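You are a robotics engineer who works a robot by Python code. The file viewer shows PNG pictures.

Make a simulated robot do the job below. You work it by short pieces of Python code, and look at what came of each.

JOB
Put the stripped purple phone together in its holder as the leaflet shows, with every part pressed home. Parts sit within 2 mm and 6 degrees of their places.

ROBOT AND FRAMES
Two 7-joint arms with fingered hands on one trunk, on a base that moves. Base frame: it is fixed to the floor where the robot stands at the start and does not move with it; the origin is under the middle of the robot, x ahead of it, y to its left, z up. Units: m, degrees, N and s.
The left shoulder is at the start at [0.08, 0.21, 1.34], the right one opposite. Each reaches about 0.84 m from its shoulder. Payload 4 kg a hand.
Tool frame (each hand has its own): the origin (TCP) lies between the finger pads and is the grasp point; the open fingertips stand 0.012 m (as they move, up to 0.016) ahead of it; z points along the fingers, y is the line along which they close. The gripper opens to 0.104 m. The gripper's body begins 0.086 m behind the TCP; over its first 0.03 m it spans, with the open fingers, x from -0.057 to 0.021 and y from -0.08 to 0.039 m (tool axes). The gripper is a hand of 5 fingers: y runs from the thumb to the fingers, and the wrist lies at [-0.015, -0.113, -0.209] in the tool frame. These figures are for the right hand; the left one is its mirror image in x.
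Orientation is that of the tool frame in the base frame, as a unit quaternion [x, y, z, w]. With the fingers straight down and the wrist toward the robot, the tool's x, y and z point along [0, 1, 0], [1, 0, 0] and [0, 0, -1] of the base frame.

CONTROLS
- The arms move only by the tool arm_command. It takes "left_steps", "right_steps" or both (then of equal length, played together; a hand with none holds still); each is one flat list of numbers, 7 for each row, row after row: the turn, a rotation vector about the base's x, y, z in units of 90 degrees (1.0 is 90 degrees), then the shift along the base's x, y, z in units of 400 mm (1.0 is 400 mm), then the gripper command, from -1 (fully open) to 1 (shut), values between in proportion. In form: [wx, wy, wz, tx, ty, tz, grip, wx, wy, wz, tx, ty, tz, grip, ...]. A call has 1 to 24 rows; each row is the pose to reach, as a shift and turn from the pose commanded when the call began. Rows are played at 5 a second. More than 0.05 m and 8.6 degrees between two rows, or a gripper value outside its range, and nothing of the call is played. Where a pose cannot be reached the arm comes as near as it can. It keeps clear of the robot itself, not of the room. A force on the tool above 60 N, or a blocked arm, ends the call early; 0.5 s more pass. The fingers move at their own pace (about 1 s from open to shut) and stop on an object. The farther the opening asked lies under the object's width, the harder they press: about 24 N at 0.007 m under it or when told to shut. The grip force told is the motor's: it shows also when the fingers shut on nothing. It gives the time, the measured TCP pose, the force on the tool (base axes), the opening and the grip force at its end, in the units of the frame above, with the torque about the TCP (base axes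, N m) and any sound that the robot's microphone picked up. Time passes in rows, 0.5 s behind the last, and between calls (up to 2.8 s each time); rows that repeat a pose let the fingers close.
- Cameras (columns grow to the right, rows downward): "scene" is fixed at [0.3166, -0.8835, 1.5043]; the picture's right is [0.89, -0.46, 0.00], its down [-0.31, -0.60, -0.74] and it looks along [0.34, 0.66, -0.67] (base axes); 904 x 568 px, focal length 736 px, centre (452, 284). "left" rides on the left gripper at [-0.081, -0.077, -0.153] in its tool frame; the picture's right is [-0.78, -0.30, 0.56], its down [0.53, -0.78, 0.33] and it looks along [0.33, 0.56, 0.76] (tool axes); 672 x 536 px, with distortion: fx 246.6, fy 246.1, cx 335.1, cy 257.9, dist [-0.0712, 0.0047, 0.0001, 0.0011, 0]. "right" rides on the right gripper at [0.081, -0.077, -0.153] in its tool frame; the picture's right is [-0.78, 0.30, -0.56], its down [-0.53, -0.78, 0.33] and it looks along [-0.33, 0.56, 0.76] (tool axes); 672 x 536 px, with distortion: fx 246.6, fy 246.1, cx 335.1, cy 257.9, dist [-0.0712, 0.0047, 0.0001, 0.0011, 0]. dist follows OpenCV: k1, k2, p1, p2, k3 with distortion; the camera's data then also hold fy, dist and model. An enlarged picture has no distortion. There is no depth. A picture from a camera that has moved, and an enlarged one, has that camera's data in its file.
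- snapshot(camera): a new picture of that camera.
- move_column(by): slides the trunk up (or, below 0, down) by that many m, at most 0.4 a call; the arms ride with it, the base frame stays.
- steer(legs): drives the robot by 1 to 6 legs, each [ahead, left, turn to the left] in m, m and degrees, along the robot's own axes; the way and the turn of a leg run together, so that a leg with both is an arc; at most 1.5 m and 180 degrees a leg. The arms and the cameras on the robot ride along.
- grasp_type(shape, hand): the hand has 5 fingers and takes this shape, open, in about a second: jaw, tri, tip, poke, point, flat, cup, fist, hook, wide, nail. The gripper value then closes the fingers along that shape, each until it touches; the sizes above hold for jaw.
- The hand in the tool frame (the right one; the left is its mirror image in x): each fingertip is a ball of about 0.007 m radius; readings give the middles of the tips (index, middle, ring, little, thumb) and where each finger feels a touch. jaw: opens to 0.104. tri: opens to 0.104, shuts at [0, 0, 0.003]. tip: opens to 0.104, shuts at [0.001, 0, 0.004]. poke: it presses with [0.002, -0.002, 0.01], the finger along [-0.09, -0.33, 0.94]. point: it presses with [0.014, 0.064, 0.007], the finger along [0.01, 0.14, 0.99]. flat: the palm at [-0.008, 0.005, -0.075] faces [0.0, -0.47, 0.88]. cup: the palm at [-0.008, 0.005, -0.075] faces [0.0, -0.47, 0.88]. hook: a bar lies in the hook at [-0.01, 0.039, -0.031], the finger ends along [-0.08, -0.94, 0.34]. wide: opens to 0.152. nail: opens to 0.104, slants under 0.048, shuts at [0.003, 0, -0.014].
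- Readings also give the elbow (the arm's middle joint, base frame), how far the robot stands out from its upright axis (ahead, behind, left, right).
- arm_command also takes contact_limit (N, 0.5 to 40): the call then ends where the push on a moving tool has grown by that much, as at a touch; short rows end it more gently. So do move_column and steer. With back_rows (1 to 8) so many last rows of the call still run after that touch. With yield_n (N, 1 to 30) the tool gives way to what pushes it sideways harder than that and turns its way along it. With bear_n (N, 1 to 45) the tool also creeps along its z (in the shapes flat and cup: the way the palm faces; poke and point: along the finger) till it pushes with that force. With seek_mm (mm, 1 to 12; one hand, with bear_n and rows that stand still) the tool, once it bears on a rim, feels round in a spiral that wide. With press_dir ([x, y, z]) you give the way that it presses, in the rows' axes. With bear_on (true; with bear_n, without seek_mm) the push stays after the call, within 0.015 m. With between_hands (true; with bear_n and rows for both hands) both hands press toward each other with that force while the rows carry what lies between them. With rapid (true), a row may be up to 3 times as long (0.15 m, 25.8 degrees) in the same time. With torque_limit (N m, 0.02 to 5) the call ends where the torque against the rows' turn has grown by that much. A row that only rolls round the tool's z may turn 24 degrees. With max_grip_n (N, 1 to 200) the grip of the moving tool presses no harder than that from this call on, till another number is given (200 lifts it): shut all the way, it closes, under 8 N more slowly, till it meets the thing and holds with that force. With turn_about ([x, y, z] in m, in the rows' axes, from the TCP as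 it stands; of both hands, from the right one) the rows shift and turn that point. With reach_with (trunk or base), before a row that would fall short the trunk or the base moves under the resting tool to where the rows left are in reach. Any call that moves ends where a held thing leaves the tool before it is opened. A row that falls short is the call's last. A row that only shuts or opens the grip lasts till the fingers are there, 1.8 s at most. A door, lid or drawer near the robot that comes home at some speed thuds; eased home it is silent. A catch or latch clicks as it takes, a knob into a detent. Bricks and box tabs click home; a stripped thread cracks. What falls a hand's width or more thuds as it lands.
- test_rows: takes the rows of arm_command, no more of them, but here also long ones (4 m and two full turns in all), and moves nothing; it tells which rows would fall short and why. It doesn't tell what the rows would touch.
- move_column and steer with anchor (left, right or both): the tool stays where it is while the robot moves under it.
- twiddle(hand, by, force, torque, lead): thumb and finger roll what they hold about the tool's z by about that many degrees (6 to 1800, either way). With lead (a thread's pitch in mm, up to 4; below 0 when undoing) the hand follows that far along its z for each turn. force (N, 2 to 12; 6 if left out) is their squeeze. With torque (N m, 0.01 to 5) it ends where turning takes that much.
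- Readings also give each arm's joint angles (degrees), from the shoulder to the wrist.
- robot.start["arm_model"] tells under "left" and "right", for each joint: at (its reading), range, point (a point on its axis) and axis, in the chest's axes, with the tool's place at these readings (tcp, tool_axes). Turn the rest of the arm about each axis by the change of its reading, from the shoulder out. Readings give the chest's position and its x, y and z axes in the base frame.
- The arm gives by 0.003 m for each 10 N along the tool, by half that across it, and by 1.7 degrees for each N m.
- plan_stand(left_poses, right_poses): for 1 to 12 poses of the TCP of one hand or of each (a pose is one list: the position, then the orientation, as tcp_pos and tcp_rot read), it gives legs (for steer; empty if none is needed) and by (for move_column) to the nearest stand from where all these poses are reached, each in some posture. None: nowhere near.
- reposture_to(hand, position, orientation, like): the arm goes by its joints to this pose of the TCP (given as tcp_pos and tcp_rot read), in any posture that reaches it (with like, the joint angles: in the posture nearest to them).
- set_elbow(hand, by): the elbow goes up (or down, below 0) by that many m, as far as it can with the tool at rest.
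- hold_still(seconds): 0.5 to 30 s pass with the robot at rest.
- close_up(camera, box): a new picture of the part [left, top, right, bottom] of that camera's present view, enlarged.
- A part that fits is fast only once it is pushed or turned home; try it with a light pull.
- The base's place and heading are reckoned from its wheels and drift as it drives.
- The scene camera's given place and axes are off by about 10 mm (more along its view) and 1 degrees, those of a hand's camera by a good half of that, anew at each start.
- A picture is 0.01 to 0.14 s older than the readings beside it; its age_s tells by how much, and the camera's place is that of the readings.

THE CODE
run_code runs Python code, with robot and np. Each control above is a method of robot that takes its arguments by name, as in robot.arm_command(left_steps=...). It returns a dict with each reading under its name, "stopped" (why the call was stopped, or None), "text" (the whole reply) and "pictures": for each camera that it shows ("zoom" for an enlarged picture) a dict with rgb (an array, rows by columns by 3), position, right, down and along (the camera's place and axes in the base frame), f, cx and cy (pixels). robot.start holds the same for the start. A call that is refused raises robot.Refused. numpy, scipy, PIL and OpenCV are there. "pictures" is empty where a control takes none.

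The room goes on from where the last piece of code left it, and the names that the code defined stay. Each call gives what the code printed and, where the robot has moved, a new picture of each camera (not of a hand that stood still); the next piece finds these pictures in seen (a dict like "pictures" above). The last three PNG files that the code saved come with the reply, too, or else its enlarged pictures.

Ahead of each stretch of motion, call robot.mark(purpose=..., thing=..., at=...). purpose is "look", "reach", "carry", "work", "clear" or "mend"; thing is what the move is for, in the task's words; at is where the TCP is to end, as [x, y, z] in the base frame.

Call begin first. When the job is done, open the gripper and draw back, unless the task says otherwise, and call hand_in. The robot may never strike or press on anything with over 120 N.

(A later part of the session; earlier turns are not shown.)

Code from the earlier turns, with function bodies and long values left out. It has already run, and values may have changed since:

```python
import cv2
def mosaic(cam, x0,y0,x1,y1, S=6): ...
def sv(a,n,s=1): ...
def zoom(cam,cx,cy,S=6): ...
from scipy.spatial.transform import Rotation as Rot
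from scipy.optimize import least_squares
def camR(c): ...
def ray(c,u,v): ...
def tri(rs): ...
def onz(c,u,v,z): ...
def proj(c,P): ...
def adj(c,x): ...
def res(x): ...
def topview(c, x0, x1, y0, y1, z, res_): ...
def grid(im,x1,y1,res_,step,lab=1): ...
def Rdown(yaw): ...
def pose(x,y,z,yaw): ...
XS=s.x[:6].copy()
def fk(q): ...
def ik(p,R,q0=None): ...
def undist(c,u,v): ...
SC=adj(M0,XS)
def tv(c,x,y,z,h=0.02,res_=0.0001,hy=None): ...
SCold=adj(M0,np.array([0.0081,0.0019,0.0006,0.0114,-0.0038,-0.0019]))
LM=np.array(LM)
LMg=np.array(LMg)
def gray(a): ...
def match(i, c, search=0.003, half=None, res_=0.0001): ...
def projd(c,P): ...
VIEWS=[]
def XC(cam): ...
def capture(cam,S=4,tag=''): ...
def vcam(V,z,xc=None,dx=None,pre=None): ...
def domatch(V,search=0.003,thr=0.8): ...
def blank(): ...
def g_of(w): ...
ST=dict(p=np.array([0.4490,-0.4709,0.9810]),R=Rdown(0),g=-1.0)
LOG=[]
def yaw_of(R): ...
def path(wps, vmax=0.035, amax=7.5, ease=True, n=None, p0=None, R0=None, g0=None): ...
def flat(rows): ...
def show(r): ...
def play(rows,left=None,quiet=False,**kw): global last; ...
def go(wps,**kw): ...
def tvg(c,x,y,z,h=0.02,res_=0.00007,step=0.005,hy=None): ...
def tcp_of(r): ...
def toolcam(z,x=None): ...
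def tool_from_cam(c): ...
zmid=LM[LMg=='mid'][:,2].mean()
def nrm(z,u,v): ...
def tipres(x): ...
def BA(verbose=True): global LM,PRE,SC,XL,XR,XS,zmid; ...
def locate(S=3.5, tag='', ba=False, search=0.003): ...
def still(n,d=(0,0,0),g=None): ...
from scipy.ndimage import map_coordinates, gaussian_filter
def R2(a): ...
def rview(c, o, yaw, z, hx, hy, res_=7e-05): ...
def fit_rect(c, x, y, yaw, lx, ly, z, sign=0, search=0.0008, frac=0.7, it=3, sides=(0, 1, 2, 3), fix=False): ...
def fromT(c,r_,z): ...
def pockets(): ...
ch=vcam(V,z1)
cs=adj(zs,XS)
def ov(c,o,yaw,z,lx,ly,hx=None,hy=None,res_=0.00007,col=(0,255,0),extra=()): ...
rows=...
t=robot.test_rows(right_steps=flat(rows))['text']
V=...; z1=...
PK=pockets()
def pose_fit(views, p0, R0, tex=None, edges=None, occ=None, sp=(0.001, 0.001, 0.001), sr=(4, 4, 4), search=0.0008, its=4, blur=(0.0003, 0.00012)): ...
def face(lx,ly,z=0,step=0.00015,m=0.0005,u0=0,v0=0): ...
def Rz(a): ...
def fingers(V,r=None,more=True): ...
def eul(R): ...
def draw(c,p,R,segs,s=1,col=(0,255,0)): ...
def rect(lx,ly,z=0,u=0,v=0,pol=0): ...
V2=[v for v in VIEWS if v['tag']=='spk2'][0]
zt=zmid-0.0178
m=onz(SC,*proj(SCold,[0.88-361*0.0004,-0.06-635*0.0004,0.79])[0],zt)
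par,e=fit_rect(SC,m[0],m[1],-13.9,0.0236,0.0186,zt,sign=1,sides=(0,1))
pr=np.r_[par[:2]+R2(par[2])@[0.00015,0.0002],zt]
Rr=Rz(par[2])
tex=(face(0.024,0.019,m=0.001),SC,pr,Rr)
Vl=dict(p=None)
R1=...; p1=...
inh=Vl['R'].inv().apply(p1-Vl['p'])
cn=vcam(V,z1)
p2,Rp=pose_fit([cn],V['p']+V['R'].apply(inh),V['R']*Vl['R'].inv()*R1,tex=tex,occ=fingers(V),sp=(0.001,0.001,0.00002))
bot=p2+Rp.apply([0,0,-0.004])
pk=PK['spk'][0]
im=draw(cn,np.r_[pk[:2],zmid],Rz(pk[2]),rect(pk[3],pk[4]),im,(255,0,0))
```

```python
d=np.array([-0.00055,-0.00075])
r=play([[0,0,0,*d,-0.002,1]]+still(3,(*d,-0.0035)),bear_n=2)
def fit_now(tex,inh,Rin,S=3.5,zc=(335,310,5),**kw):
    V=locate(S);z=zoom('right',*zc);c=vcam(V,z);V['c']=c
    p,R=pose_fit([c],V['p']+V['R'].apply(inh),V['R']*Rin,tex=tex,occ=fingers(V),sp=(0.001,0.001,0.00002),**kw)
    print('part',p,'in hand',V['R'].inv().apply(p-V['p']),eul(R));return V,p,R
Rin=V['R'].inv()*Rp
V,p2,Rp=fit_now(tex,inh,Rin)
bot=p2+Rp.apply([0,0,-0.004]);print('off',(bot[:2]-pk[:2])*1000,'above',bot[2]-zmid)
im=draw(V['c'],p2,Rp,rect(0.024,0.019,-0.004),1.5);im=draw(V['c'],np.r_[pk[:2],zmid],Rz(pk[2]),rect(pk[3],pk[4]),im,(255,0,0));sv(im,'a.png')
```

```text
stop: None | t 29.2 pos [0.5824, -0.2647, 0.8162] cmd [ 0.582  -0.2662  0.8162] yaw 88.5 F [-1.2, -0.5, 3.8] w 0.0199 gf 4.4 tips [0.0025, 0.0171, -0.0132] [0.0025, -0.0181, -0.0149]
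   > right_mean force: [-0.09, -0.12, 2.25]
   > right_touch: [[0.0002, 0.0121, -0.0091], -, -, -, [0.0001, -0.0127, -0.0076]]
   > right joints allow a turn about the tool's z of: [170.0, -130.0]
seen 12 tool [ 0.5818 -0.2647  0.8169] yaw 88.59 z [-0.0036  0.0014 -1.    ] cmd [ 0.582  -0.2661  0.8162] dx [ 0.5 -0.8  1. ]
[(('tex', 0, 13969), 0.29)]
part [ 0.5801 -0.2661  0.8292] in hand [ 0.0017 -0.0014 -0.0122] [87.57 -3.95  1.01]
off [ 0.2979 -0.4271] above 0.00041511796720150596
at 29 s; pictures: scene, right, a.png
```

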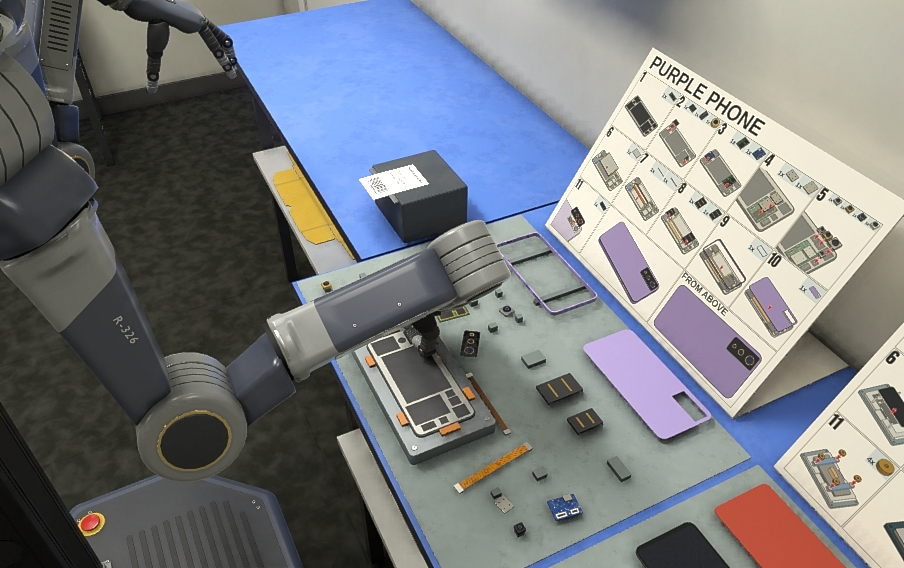

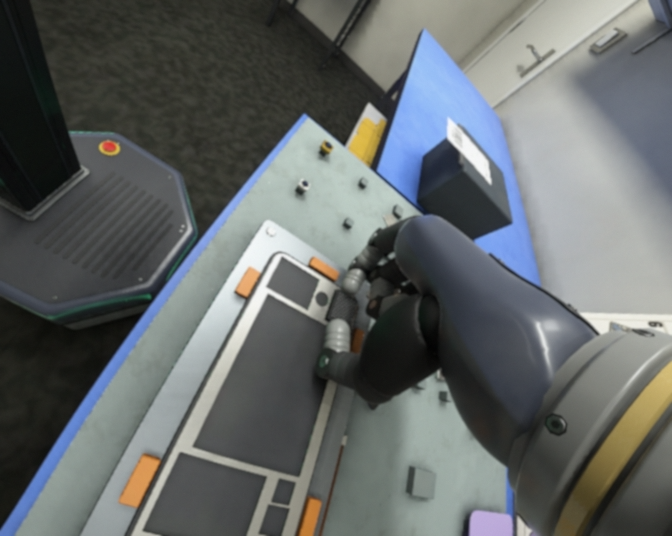

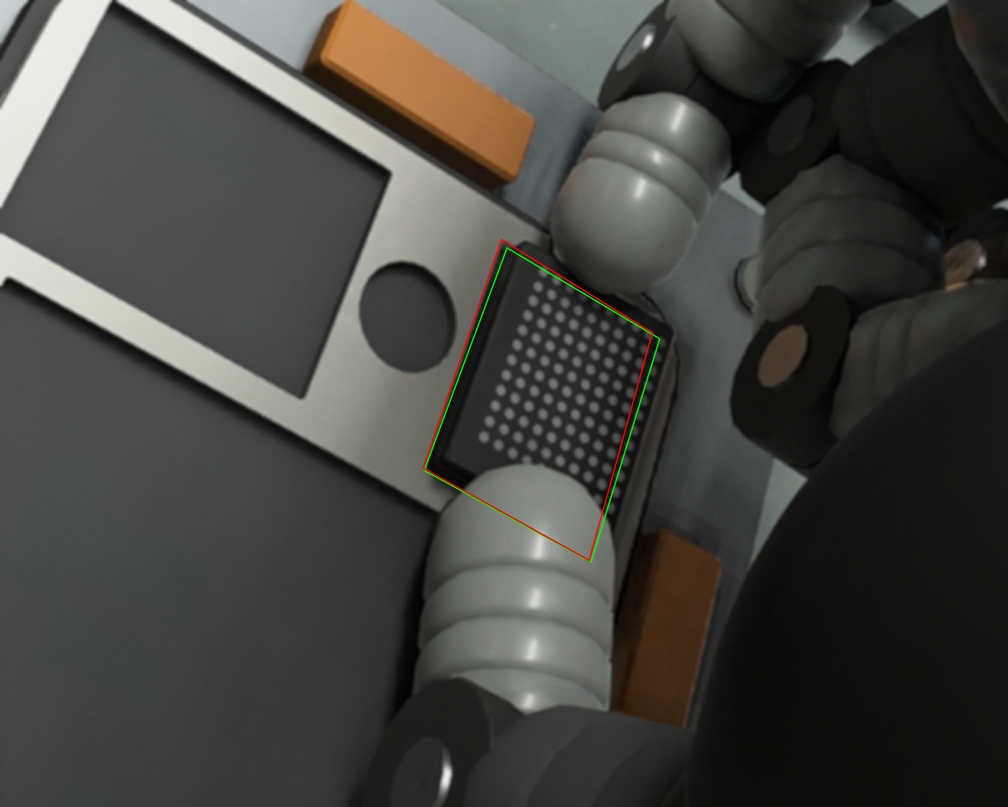

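```python
robot.mark(purpose='work',thing='loudspeaker',at=[0.582,-0.266,0.82])
g=g_of(0.029)
r=play([[0,0,0,0,0,0,g],[0,0,0,0,0,0.001,g],[0,0,0,0,0,0.006,g],[0,0,0,0,0,0.011,g]])
V=locate();z=zoom('right',330,310,5);c=vcam(V,z)
p2,Rp=pose_fit([c],np.r_[pk[:2],zmid+0.003],Rz(pk[2]+90),tex=tex,occ=fingers(V),sp=(0.0005,0.0005,0.002))
print(p2-np.r_[pk[:2],zmid],eul(Rp))
im=draw(c,np.r_[pk[:2],zmid],Rz(pk[2]),rect(pk[3],pk[4]),1.5,(255,0,0));sv(im,'a.png')
sv(zoom('scene',420,340,6)['rgb'],'b.png')
```

```text
stop: None | t 31.1 pos [0.581, -0.2637, 0.8282] cmd [ 0.582  -0.2662  0.8272] yaw 88.6 F [0.6, -0.2, 0.7] w 0.0288 gf 0.0 tips [0.0022, 0.0211, -0.0135] [0.002, -0.0226, -0.0149]
   > right joints allow a turn about the tool's z of: [170.0, -130.0]
seen 14 tool [ 0.5817 -0.264   0.8274] yaw 88.73 z [ 0.0013 -0.0026 -1.    ] cmd [ 0.582  -0.2661  0.8272] dx [ 0.4 -1.9  1.3]
[(('tex', 0, 15001), 0.24)]
[ 0.0004 -0.0002  0.0031] [88.15  0.09  0.03]
at 31 s; pictures: scene, right, a.png, b.png
```

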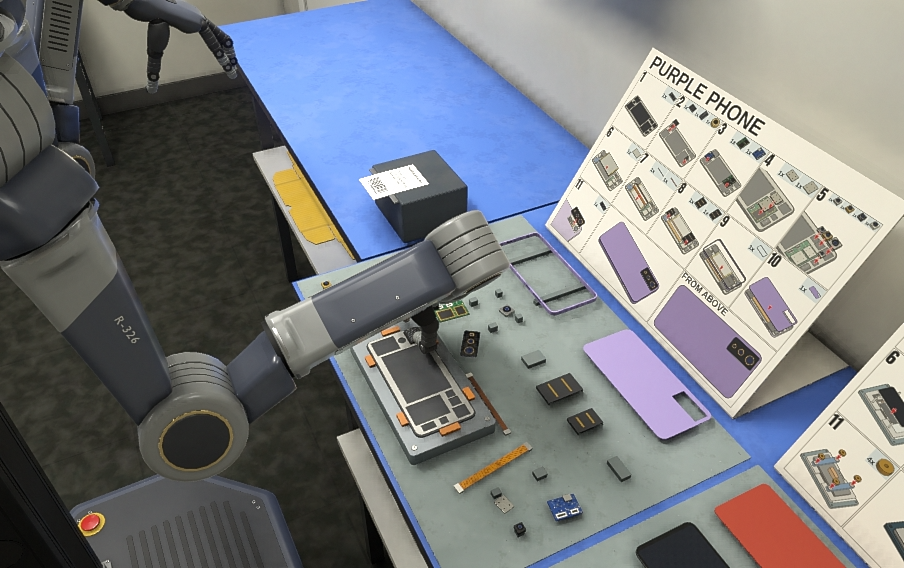

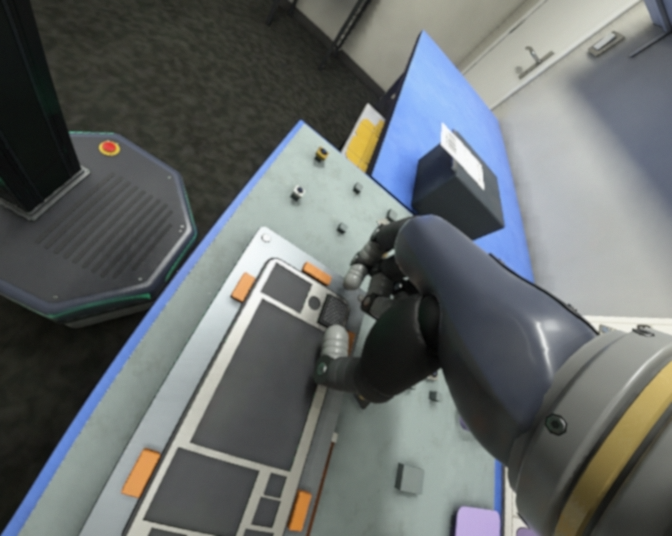

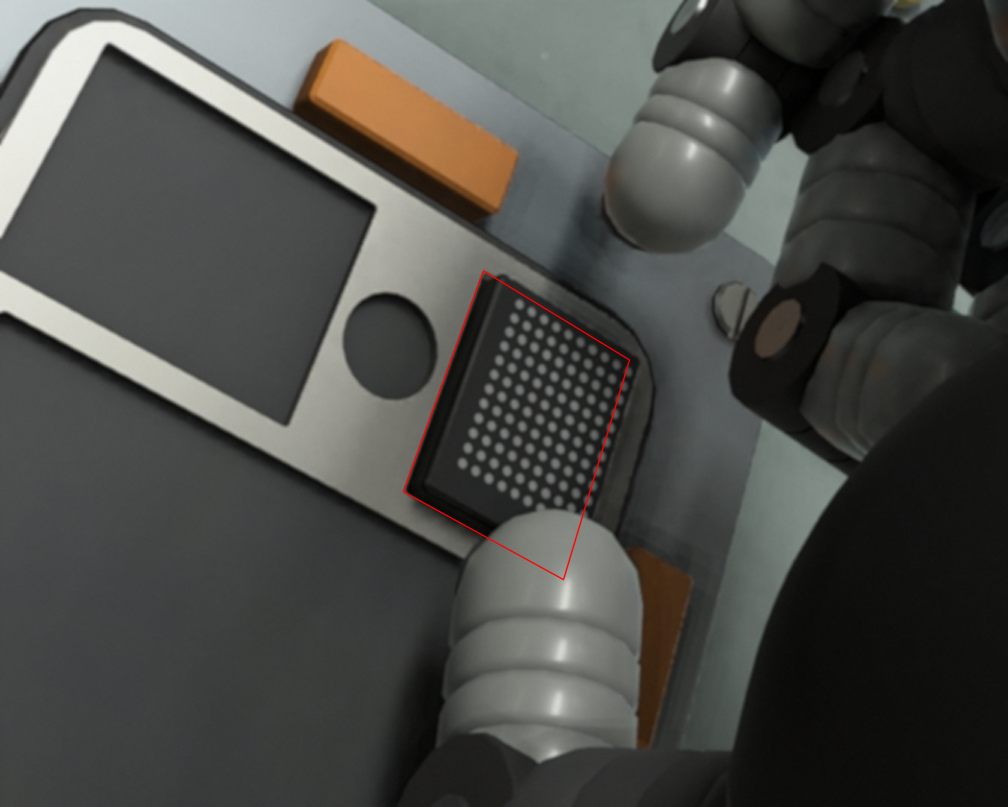

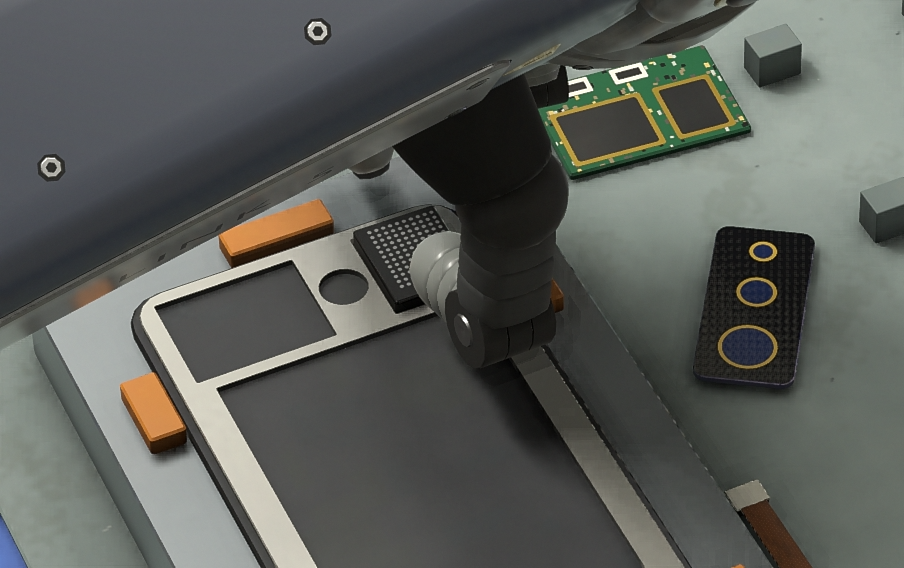

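```python
g=g_of(0.003);d=(0.001,-0.0012)
play([[0,0,0,*d,0,g_of(0.015)],[0,0,0,*d,-0.001,g]])
r=play(still(6,(0,0,-0.003)),bear_n=12)
V=locate();z=zoom('right',330,310,5);c=vcam(V,z);sv(z['rgb'],'a.png')
```

```text
stop: None | t 32.0 pos [0.5829, -0.2654, 0.8262] cmd [ 0.583  -0.2673  0.8262] yaw 88.6 F [0.3, 0.2, 0.4] w 0.0109 gf 0.0 tips [0.0029, 0.0101, -0.0132] [0.0023, -0.0157, -0.015]
   > right joints allow a turn about the tool's z of: [170.0, -130.0]
stop: None | t 33.7 pos [0.5835, -0.2648, 0.8181] cmd [ 0.583  -0.2673  0.8181] yaw 88.5 F [-0.1, 1.5, 10.7] w 0.004 gf 4.1 tips [0.0057, 0.0048, -0.0169] [0.0025, -0.0078, -0.0176]
   > right_mean force: [-0.49, 1.01, 9.67]
   > right_touch: [[0.0072, 0.0065, -0.0109], -, -, -, [0.0024, -0.0067, -0.0123]]
   > right joints allow a turn about the tool's z of: [170.0, -120.0]
seen 12 tool [ 0.5832 -0.2646  0.8172] yaw 88.65 z [ 0.0033 -0.002  -1.    ] cmd [ 0.583  -0.2673  0.8181] dx [-0.1 -0.7 -0.2]
at 34 s; pictures: scene, right, a.png
```

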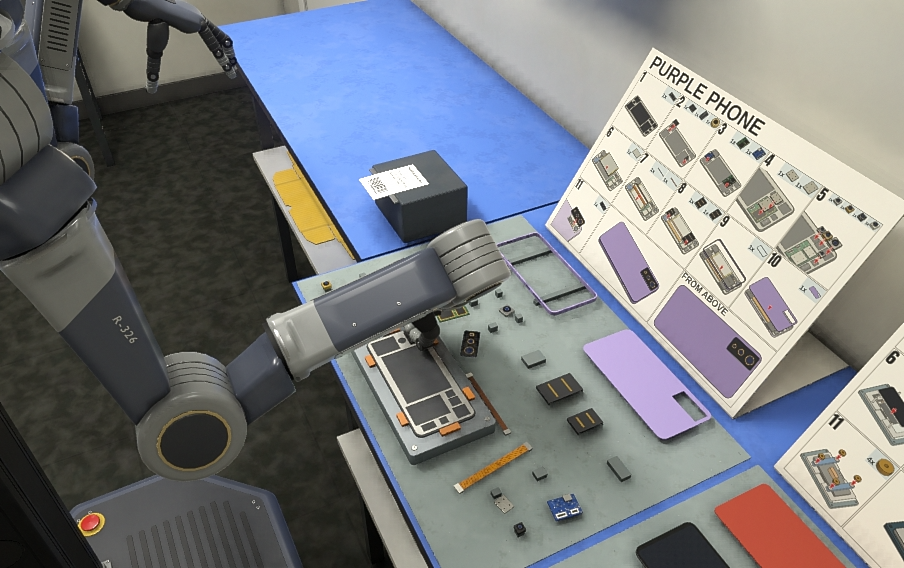

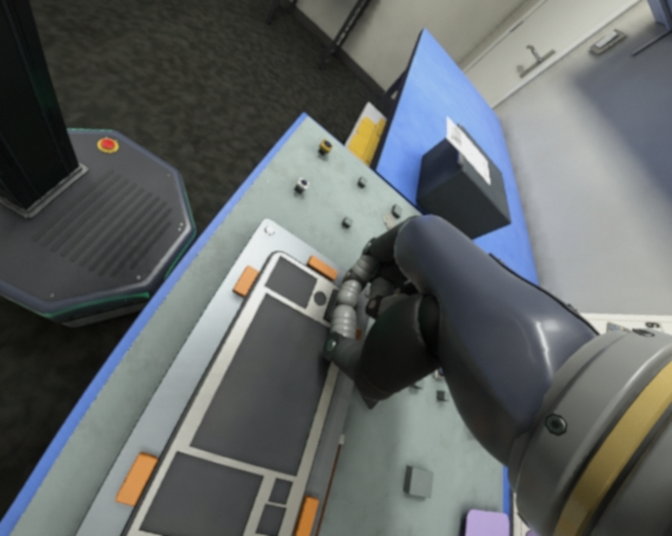

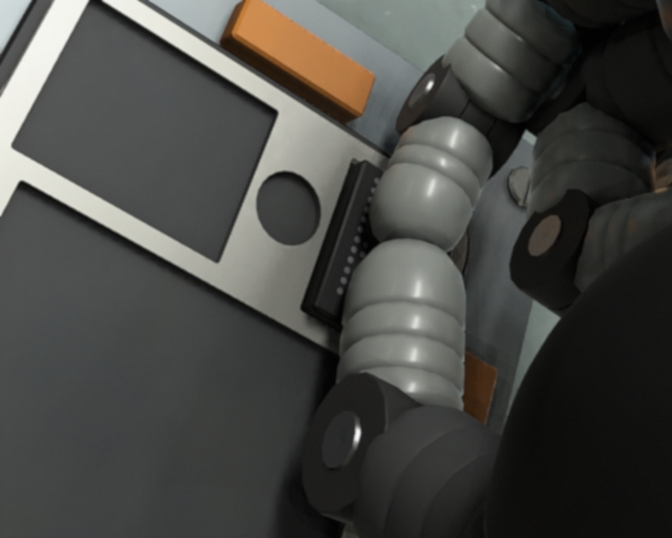

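```python
print(r['text']); print([k for k in r if k not in robot.start])
for l in LOG[-6:]: print([x for x in l[3]['text'].split('\n') if 'sound' in x.lower() or 'click' in x.lower() or 'heard' in x.lower()])
im=np.hstack([ov(c,pk[:2],pk[2],zmid+0.0031,0.0182,0.0232,res_=0.00005),ov(adj(zoom('scene',420,340,6),XS),pk[:2],pk[2],zmid+0.0031,0.0182,0.0232,res_=0.00005)]);sv(im,'a.png')
```

```text
time: 33.7
left_tcp_pos: [0.4475, 0.2216, 0.9976]
left_tcp_rot: [0.707, 0.707, -0.001, 0.0]
left_wrist_force: [-0.1, 0.7, 0.0]
left_mean force: [0.0, 0.13, 0.16]
left_moment: [0.0, 0.0, 0.01]
left_gripper_width: 0.1036
left_gripper_force: 0.0
left_shape: jaw
left_fingertips: [[-0.0055, 0.0583, 0.0033], [0.0108, 0.0591, 0.0035], [0.0282, 0.0602, 0.0004], [0.0423, 0.0571, -0.0182], [-0.0004, -0.0589, 0.0023]]
left_joint angles: [69.1, 10.4, -24.3, 138.7, 32.4, -115.3, -21.4]
left_elbow: [0.2211, 0.1476, 0.9396]
right_tcp_pos: [0.5835, -0.2648, 0.8181]
right_tcp_rot: [0.013, 1.0, 0.001, 0.001]
right_wrist_force: [-0.1, 1.5, 10.7]
right_mean force: [-0.49, 1.01, 9.67]
right_moment: [0.06, 0.04, 0.0]
right_gripper_width: 0.004
right_gripper_force: 4.1
right_shape: nail
right_fingertips: [[0.0057, 0.0048, -0.0169], [-0.0076, -0.003, -0.0561], [-0.0243, -0.0052, -0.0629], [-0.0357, -0.0056, -0.0689], [0.0025, -0.0078, -0.0176]]
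right_touch: [[0.0072, 0.0065, -0.0109], -, -, -, [0.0024, -0.0067, -0.0123]]
right_joint angles: [37.1, 25.4, -37.9, 78.4, 52.7, -95.7, -83.5]
right_elbow: [0.2992, -0.3866, 0.9643]
right joints allow a turn about the tool's z of: [170.0, -120.0]
trunk travel left (down, up): [-0.615, 0.225]
robot x, y, heading: [0.1363, -0.0982, 0.0]
stands out: [0.509, 0.27, 0.381, 0.342]
chest position: [0.1374, -0.0965, 1.2404]
chest axes: [[1.0, 0.0012, -0.0006], [-0.0012, 1.0, -0.0006], [0.0006, 0.0006, 1.0]]
['left_mean force', 'right_mean force', 'right_touch', "right joints allow a turn about the tool's z of"]
[]
[]
[]
[]
[]
[]
at 34 s; pictures: a.png
```

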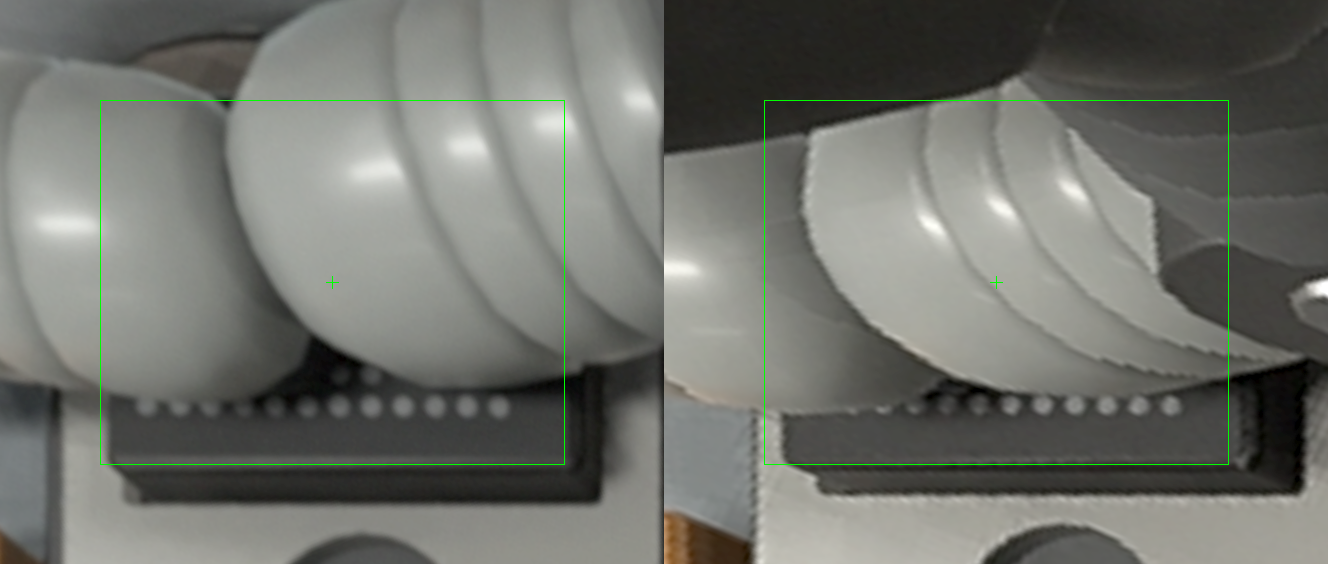

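```python
g=g_of(0.030)
play([[0,0,0,0,0,0.005,ST['g']],[0,0,0,-0.0005,0,0.008,g],[0,0,0,-0.001,0,0.008,g],[0,0,0,-0.001,0,0.006,g]])
V=locate();z=zoom('right',330,310,5);c=vcam(V,z);cs=adj(zoom('scene',420,340,6),XS)
p2,Rp=pose_fit([c],np.r_[pk[:2],zmid+0.0031],Rz(pk[2]+90),tex=tex,occ=fingers(V),sp=(0.0005,0.0005,0.00001));print((p2-np.r_[pk[:2],zmid])*1000,eul(Rp))
p2,Rp=pose_fit([c,cs],np.r_[pk[:2],zmid+0.0027],Rz(pk[2]+90),tex=tex,occ=fingers(V)+[(V['p']+V['R'].apply([0.002,-0.045,-0.025-0.005*k]),0.012) for k in range(10)],sp=(0.0005,0.0005,0.002));print((p2-np.r_[pk[:2],zmid])*1000,eul(Rp))
im=np.hstack([ov(cc,pk[:2],pk[2],zmid+0.0025,0.0182,0.0232,res_=0.00005) for cc in (c,cs)]);sv(im,'a.png')
```

```text
stop: None | t 35.0 pos [0.582, -0.2657, 0.8185] cmd [ 0.582  -0.2673  0.8241] yaw 88.6 F [-0.2, -0.6, -0.2] w 0.0309 gf 0.1 tips [0.002, 0.0233, -0.0138] [0.0025, -0.0233, -0.0152]
   > right joints allow a turn about the tool's z of: [170.0, -130.0]
seen 12 tool [ 0.5821 -0.2657  0.818 ] yaw 88.58 z [ 0.0006 -0.0047 -1.    ] cmd [ 0.582  -0.2673  0.8241] dx [ 0.4 -0.1  0.7]
[(('tex', 0, 16758), 0.26)]
[0.6436 0.2433 3.0995] [88.75  0.08 -0.09]
[(('tex', 0, 16758), 0.84), (('tex', 1, 12798), 0.9)]
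[0.2452 0.6306 2.3335] [93.81  7.86  0.37]
at 35 s; pictures: scene, right, a.png
```

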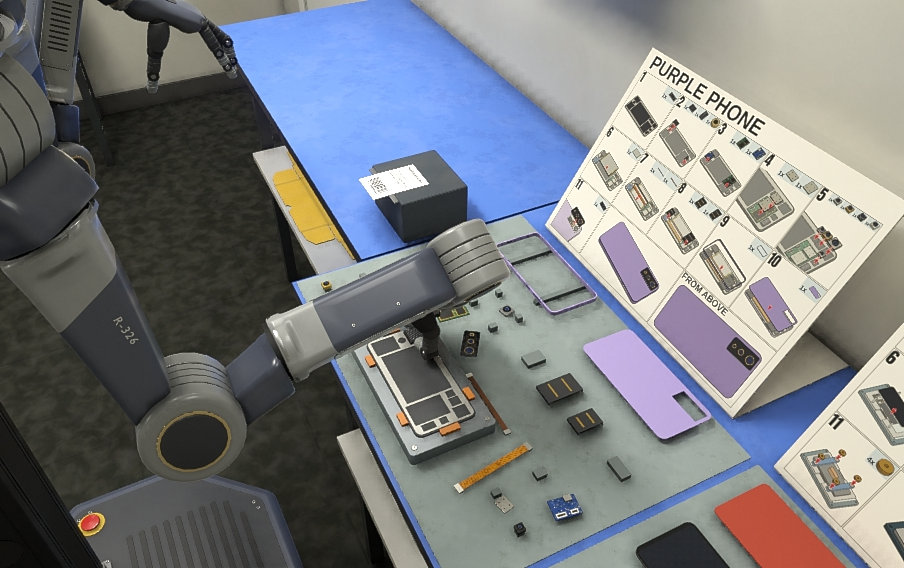

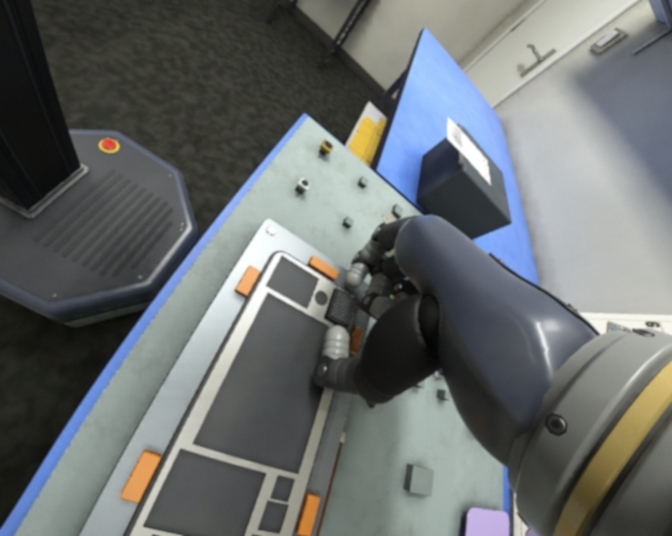

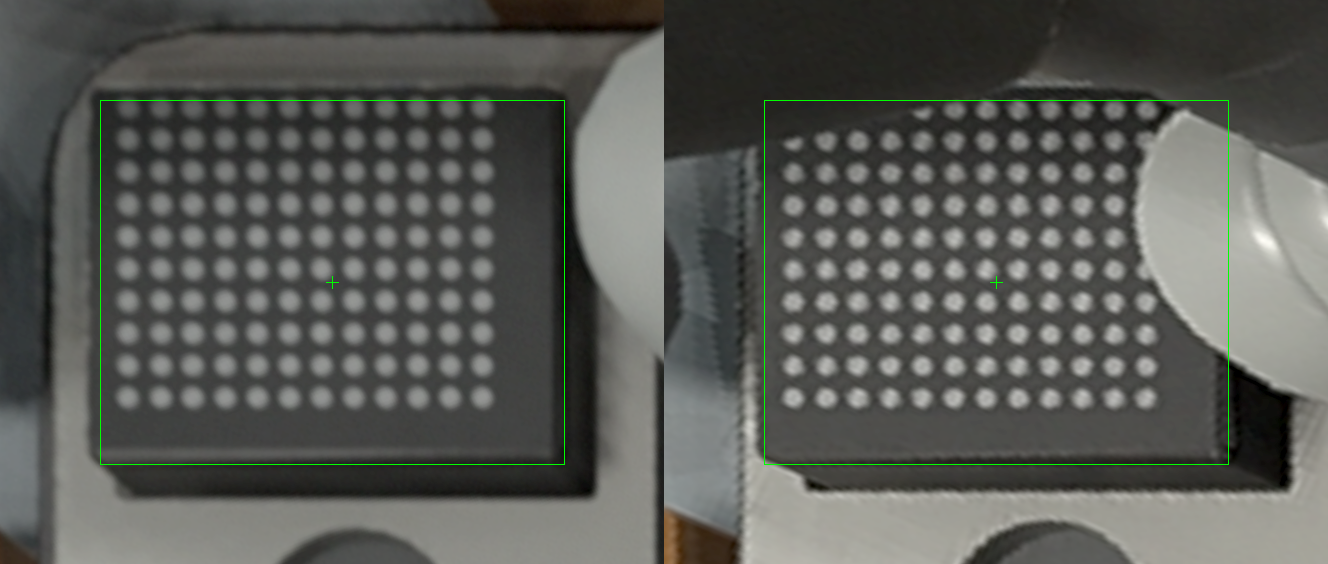

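```python
ST['p']=np.array([0.582,-0.2673,0.818])
play(still(1,g=1),max_grip_n=5)
r=play([[0,0,0,0,0,0.0007,1]]+still(4,(0,0,0.0014)))
V=locate();z=zoom('right',330,310,5);c=vcam(V,z);cs=adj(zoom('scene',420,340,6),XS)
im=np.hstack([ov(cc,pk[:2],pk[2],zmid+0.0025,0.0182,0.0232,res_=0.00005) for cc in (c,cs)]);sv(im,'a.png')
```

```text
stop: None | t 36.3 pos [0.5827, -0.2645, 0.8198] cmd [ 0.582  -0.2673  0.818 ] yaw 88.6 F [-0.1, 1.3, 1.9] w 0.0188 gf 5.1 tips [0.0035, 0.0163, -0.0133] [0.0029, -0.0181, -0.0152]
   > right_mean force: [0.26, 0.44, 0.59]
   > right_touch: [[0.0001, 0.0109, -0.0082], -, -, -, [-0.001, -0.0135, -0.0064]]
   > right joints allow a turn about the tool's z of: [170.0, -130.0]
stop: None | t 37.5 pos [0.5829, -0.2651, 0.8204] cmd [ 0.582  -0.2673  0.8194] yaw 88.6 F [-0.2, 2.0, -0.7] w 0.0183 gf 4.5 tips [0.0029, 0.0172, -0.0133] [0.0029, -0.0181, -0.0152]
   > right_mean force: [0.25, 1.82, -0.48]
   > right_touch: [[-0.0015, 0.0119, -0.0083], -, -, -, [-0.0009, -0.0123, -0.0076]]
   > right joints allow a turn about the tool's z of: [170.0, -130.0]
seen 12 tool [ 0.5819 -0.2649  0.8193] yaw 88.67 z [ 0.0017 -0.0034 -1.    ] cmd [ 0.582  -0.2673  0.8194] dx [ 0.7 -0.   0.7]
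at 38 s; pictures: scene, right, a.png
```

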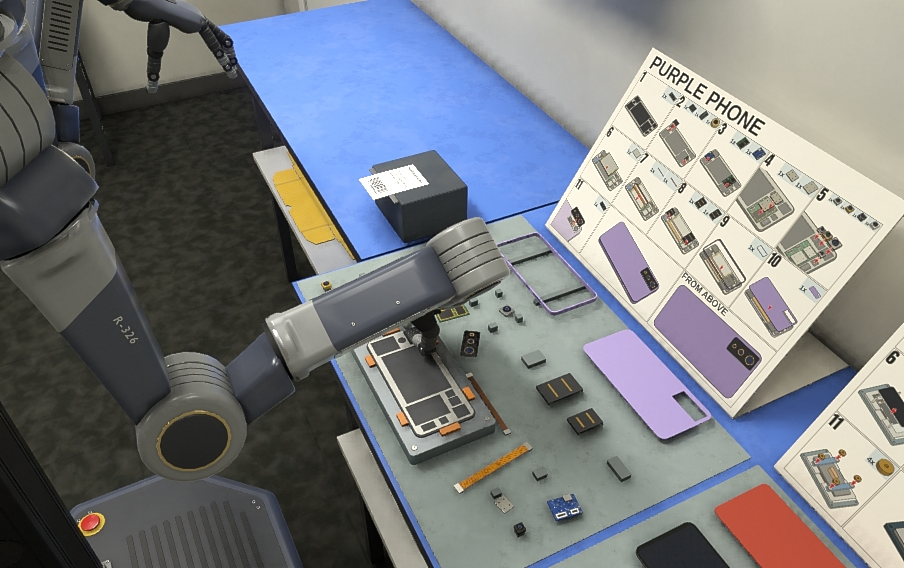

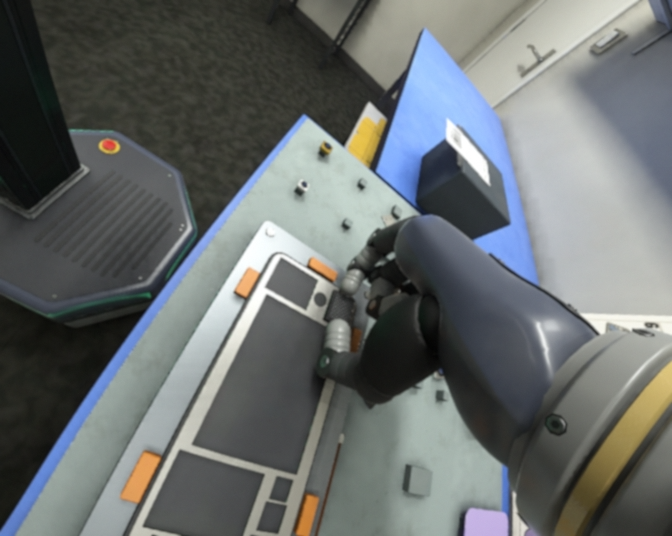

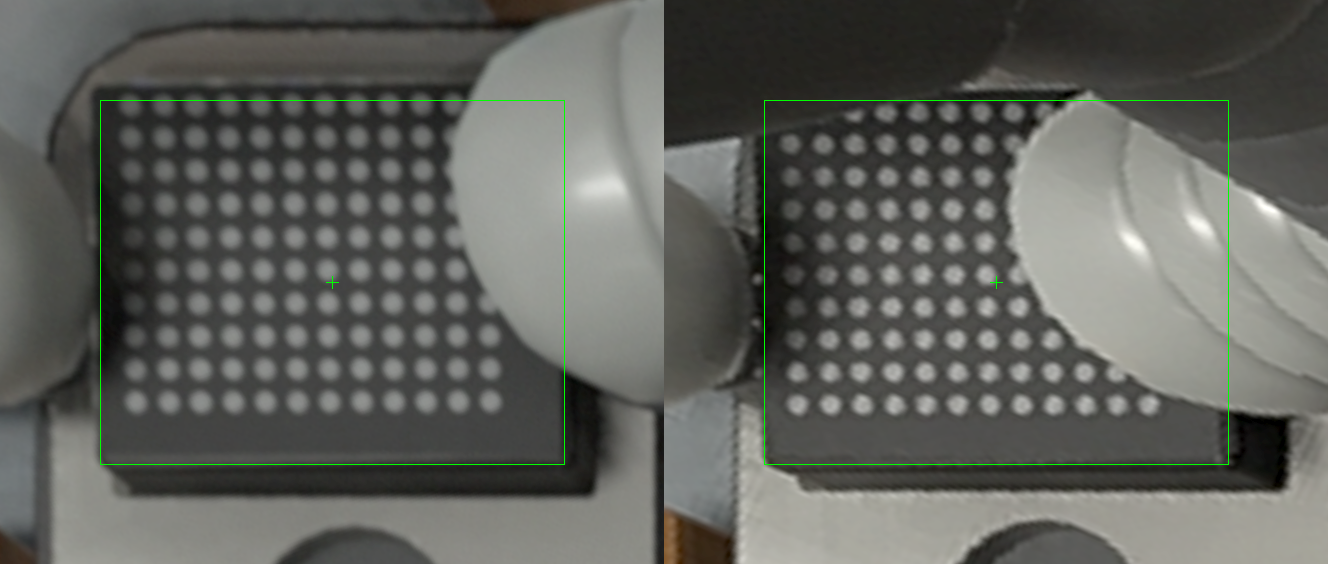

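```python
r=play(still(5,(0,0.0006,0.001)))
V=locate();z=zoom('right',330,310,5);c=vcam(V,z);cs=adj(zoom('scene',420,340,6),XS)
im=np.hstack([ov(cc,pk[:2],pk[2],zmid+0.0025,0.0182,0.0232,res_=0.00005) for cc in (c,cs)]);sv(im,'a.png')
```

```text
stop: None | t 38.6 pos [0.5819, -0.2648, 0.821] cmd [ 0.582  -0.2667  0.8204] yaw 88.6 F [1.0, -0.4, 0.3] w 0.0179 gf 4.8 tips [0.0027, 0.0162, -0.0126] [0.0029, -0.0181, -0.0152]
   > right_mean force: [-0.05, 0.16, -0.22]
   > right_touch: [[-0.0014, 0.0118, -0.008], -, -, -, [-0.0013, -0.0123, -0.0074]]
   > right joints allow a turn about the tool's z of: [170.0, -130.0]
seen 12 tool [ 0.582  -0.2645  0.8203] yaw 88.63 z [ 0.0014 -0.0034 -1.    ] cmd [ 0.582  -0.2667  0.8204] dx [-0.2 -0.7  0.3]
at 39 s; pictures: scene, a.png
```

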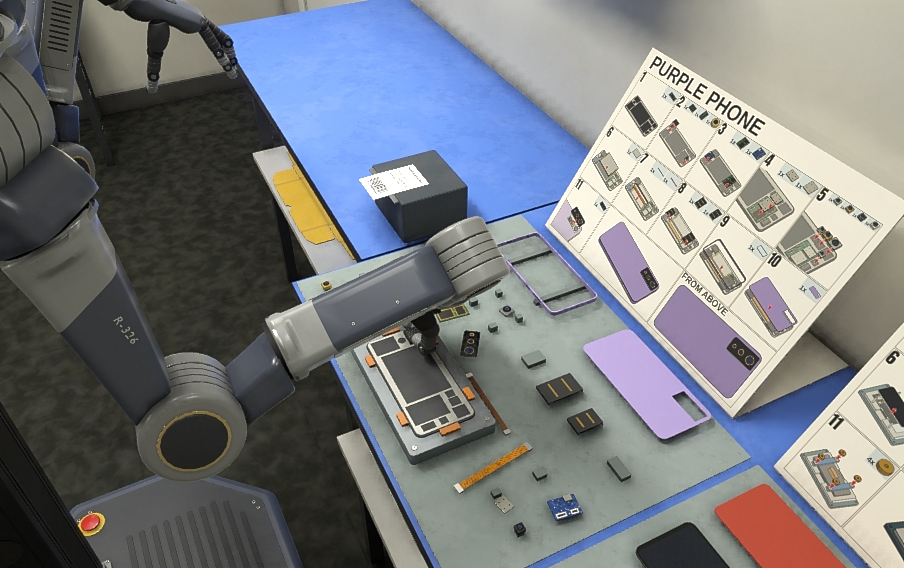

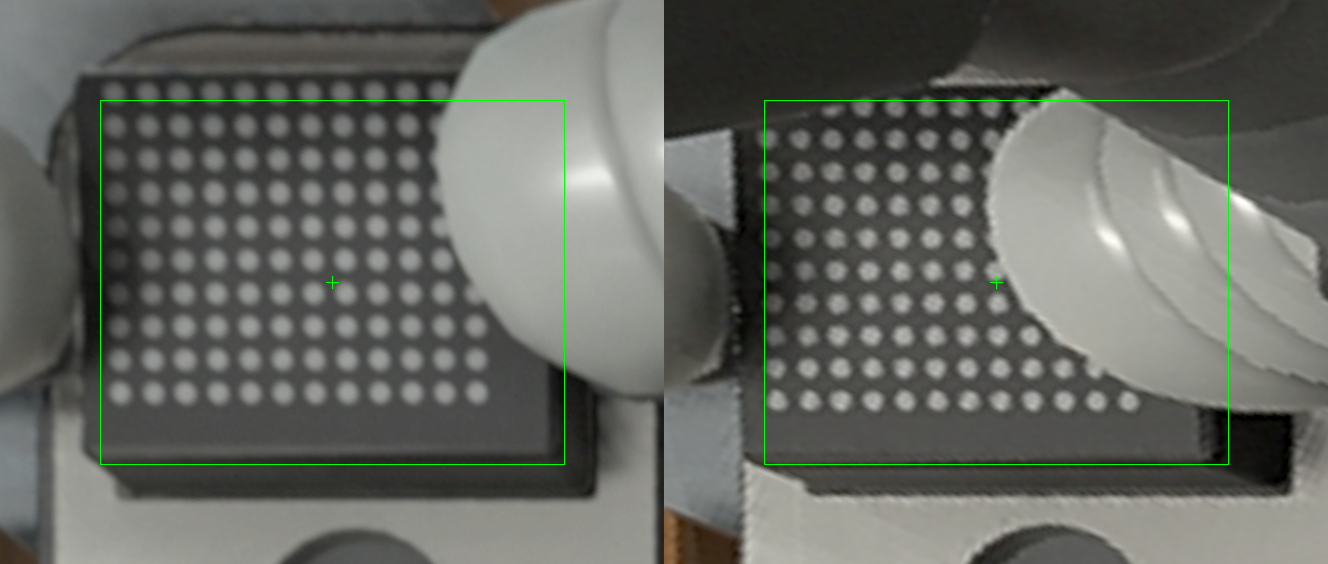

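```python
g=g_of(0.028)
play([[0,0,0,0,0,-0.0015,1],[0,0,0,0,0,-0.0025,1],[0,0,0,0,0,-0.0025,g],[0,0,0,0,0,0.004,g],[0,0,0,0,0.001,0.016,g],[0,0,0,0,0.002,0.026,g]])
r=robot.grasp_type(shape='poke',hand='right');last=r;show(r);print(r['right_fingertips'])
V=locate();z=zoom('right',330,310,4);c=vcam(V,z);cs=adj(zoom('scene',420,340,6),XS)
sv(z['rgb'],'a.png');sv(cs['rgb'],'b.png')
```

```text
stop: None | t 40.8 pos [0.5809, -0.263, 0.8464] cmd [ 0.582  -0.2647  0.8464] yaw 88.6 F [-0.1, 0.7, 0.5] w 0.0269 gf 0.0 tips [0.0031, 0.021, -0.0128] [0.0023, -0.0221, -0.0149]
   > right joints allow a turn about the tool's z of: [160.0, -130.0]
stop: None | t 42.4 pos [0.5809, -0.2628, 0.8465] cmd [ 0.582  -0.2647  0.8464] yaw 88.6 F [-0.6, -0.5, 0.2] w 0.0001 gf 0.1 tips [0.002, 0.0057, 0.0051] [0.0099, 0.0005, -0.0383]
[[0.002, 0.0057, 0.0051], [-0.0086, -0.0045, -0.0422], [-0.0244, -0.0074, -0.0519], [-0.0388, -0.0083, -0.0576], [0.0099, 0.0005, -0.0383]]
seen 21 tool [ 0.5816 -0.2629  0.8458] yaw 88.69 z [ 0.0002 -0.0049 -1.    ] cmd [ 0.582  -0.2647  0.8464] dx [ 0.1 -1.2  1.6]
at 42 s; pictures: scene, right, a.png, b.png
```

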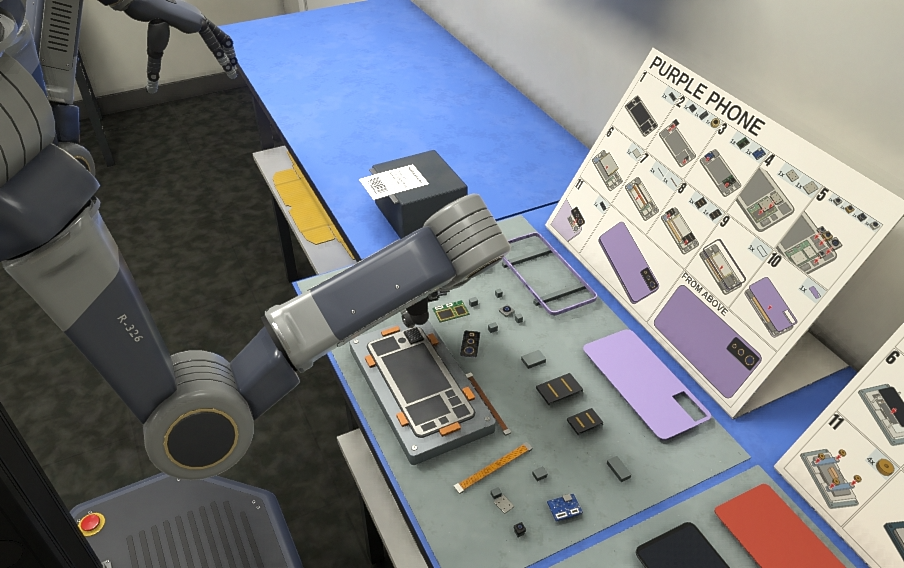

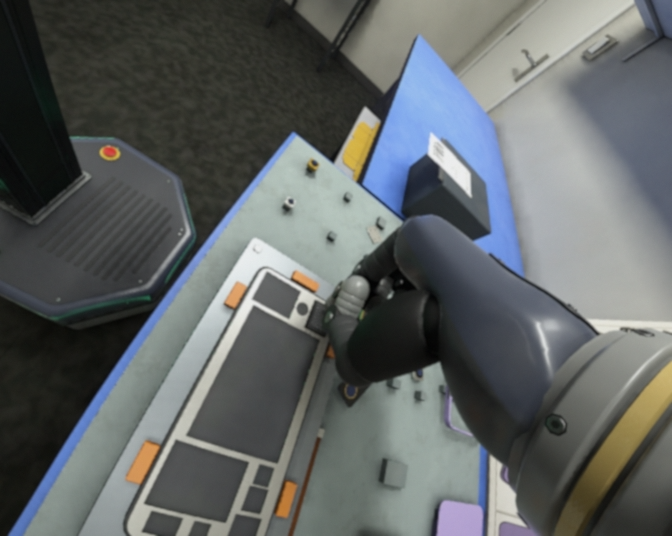

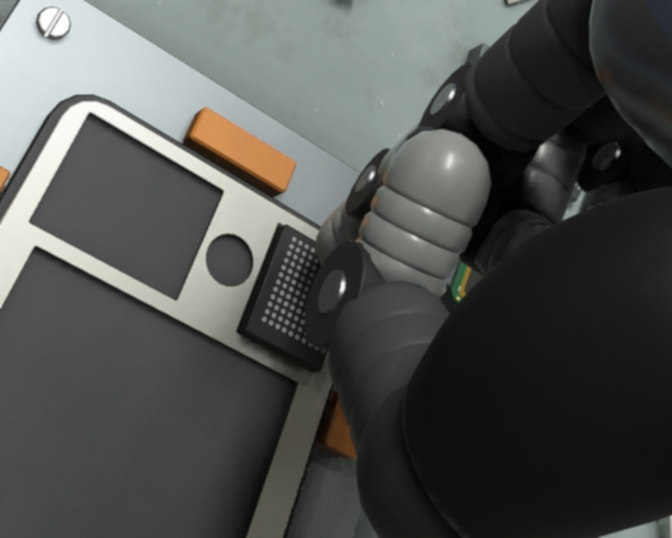

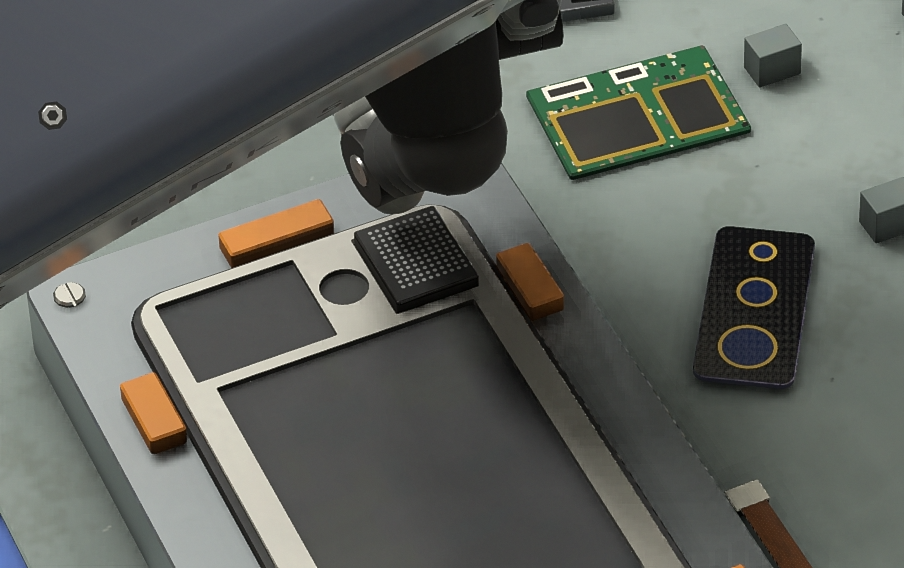

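```python
def phone_shift(c):
    o=[]
    for i in np.where(LMg=='mid')[0]:
        m=match(i,c,0.0015)
        if m and m[1]>0.9: o.append((i,np.round((onz(c,*m[0],LM[i,2])-LM[i])[:2]*1000,2)))
    return o
print(phone_shift(cs))
d=np.array([0.5824,-0.2711])-V['p'][:2]
play([[0,0,0,*(d*0.6),-0.002,ST['g']],[0,0,0,*d,-0.005,ST['g']]])
r=play(still(10,(0,0,-0.002)),bear_n=22,press_dir=[0,0,-1])
print(r['right_fingertips'])
cs=adj(zoom('scene',420,340,6),XS);sv(cs['rgb'],'b.png')
```

```text
[(np.int64(2), array([ 0.31, -0.42])), (np.int64(3), array([ 0.15, -0.42])), (np.int64(4), array([ 0.32, -0.33])), (np.int64(5), array([ 0.34, -0.23])), (np.int64(6), array([ 0.24, -0.23]))]
stop: None | t 43.1 pos [0.5818, -0.2718, 0.8413] cmd [ 0.5828 -0.2729  0.8414] yaw 88.6 F [0.1, 0.0, -0.4] w 0.0001 gf 0.0 tips [0.0019, 0.0002, 0.0028] [0.0056, -0.0031, -0.0416]
   > right joints allow a turn about the tool's z of: [170.0, -130.0]
stop: None | t 45.3 pos [0.584, -0.2696, 0.8374] cmd [ 0.584  -0.2696  0.8374] yaw 88.5 F [-1.2, 2.2, 22.5] w 0.0001 gf 0.1 tips [0.0032, -0.0012, 0.0018] [0.0057, -0.0043, -0.0418]
   > right_mean force: [-0.31, 2.7, 20.94]
   > right_touch: [[0.0049, 0.001, 0.0105], -, -, -, -]
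   > right joints allow a turn about the tool's z of: [170.0, -130.0]
[[0.0032, -0.0012, 0.0018], [-0.0091, -0.0041, -0.0472], [-0.0258, -0.0077, -0.0547], [-0.038, -0.0091, -0.0606], [0.0057, -0.0043, -0.0418]]
at 45 s; pictures: scene, right, b.png
```

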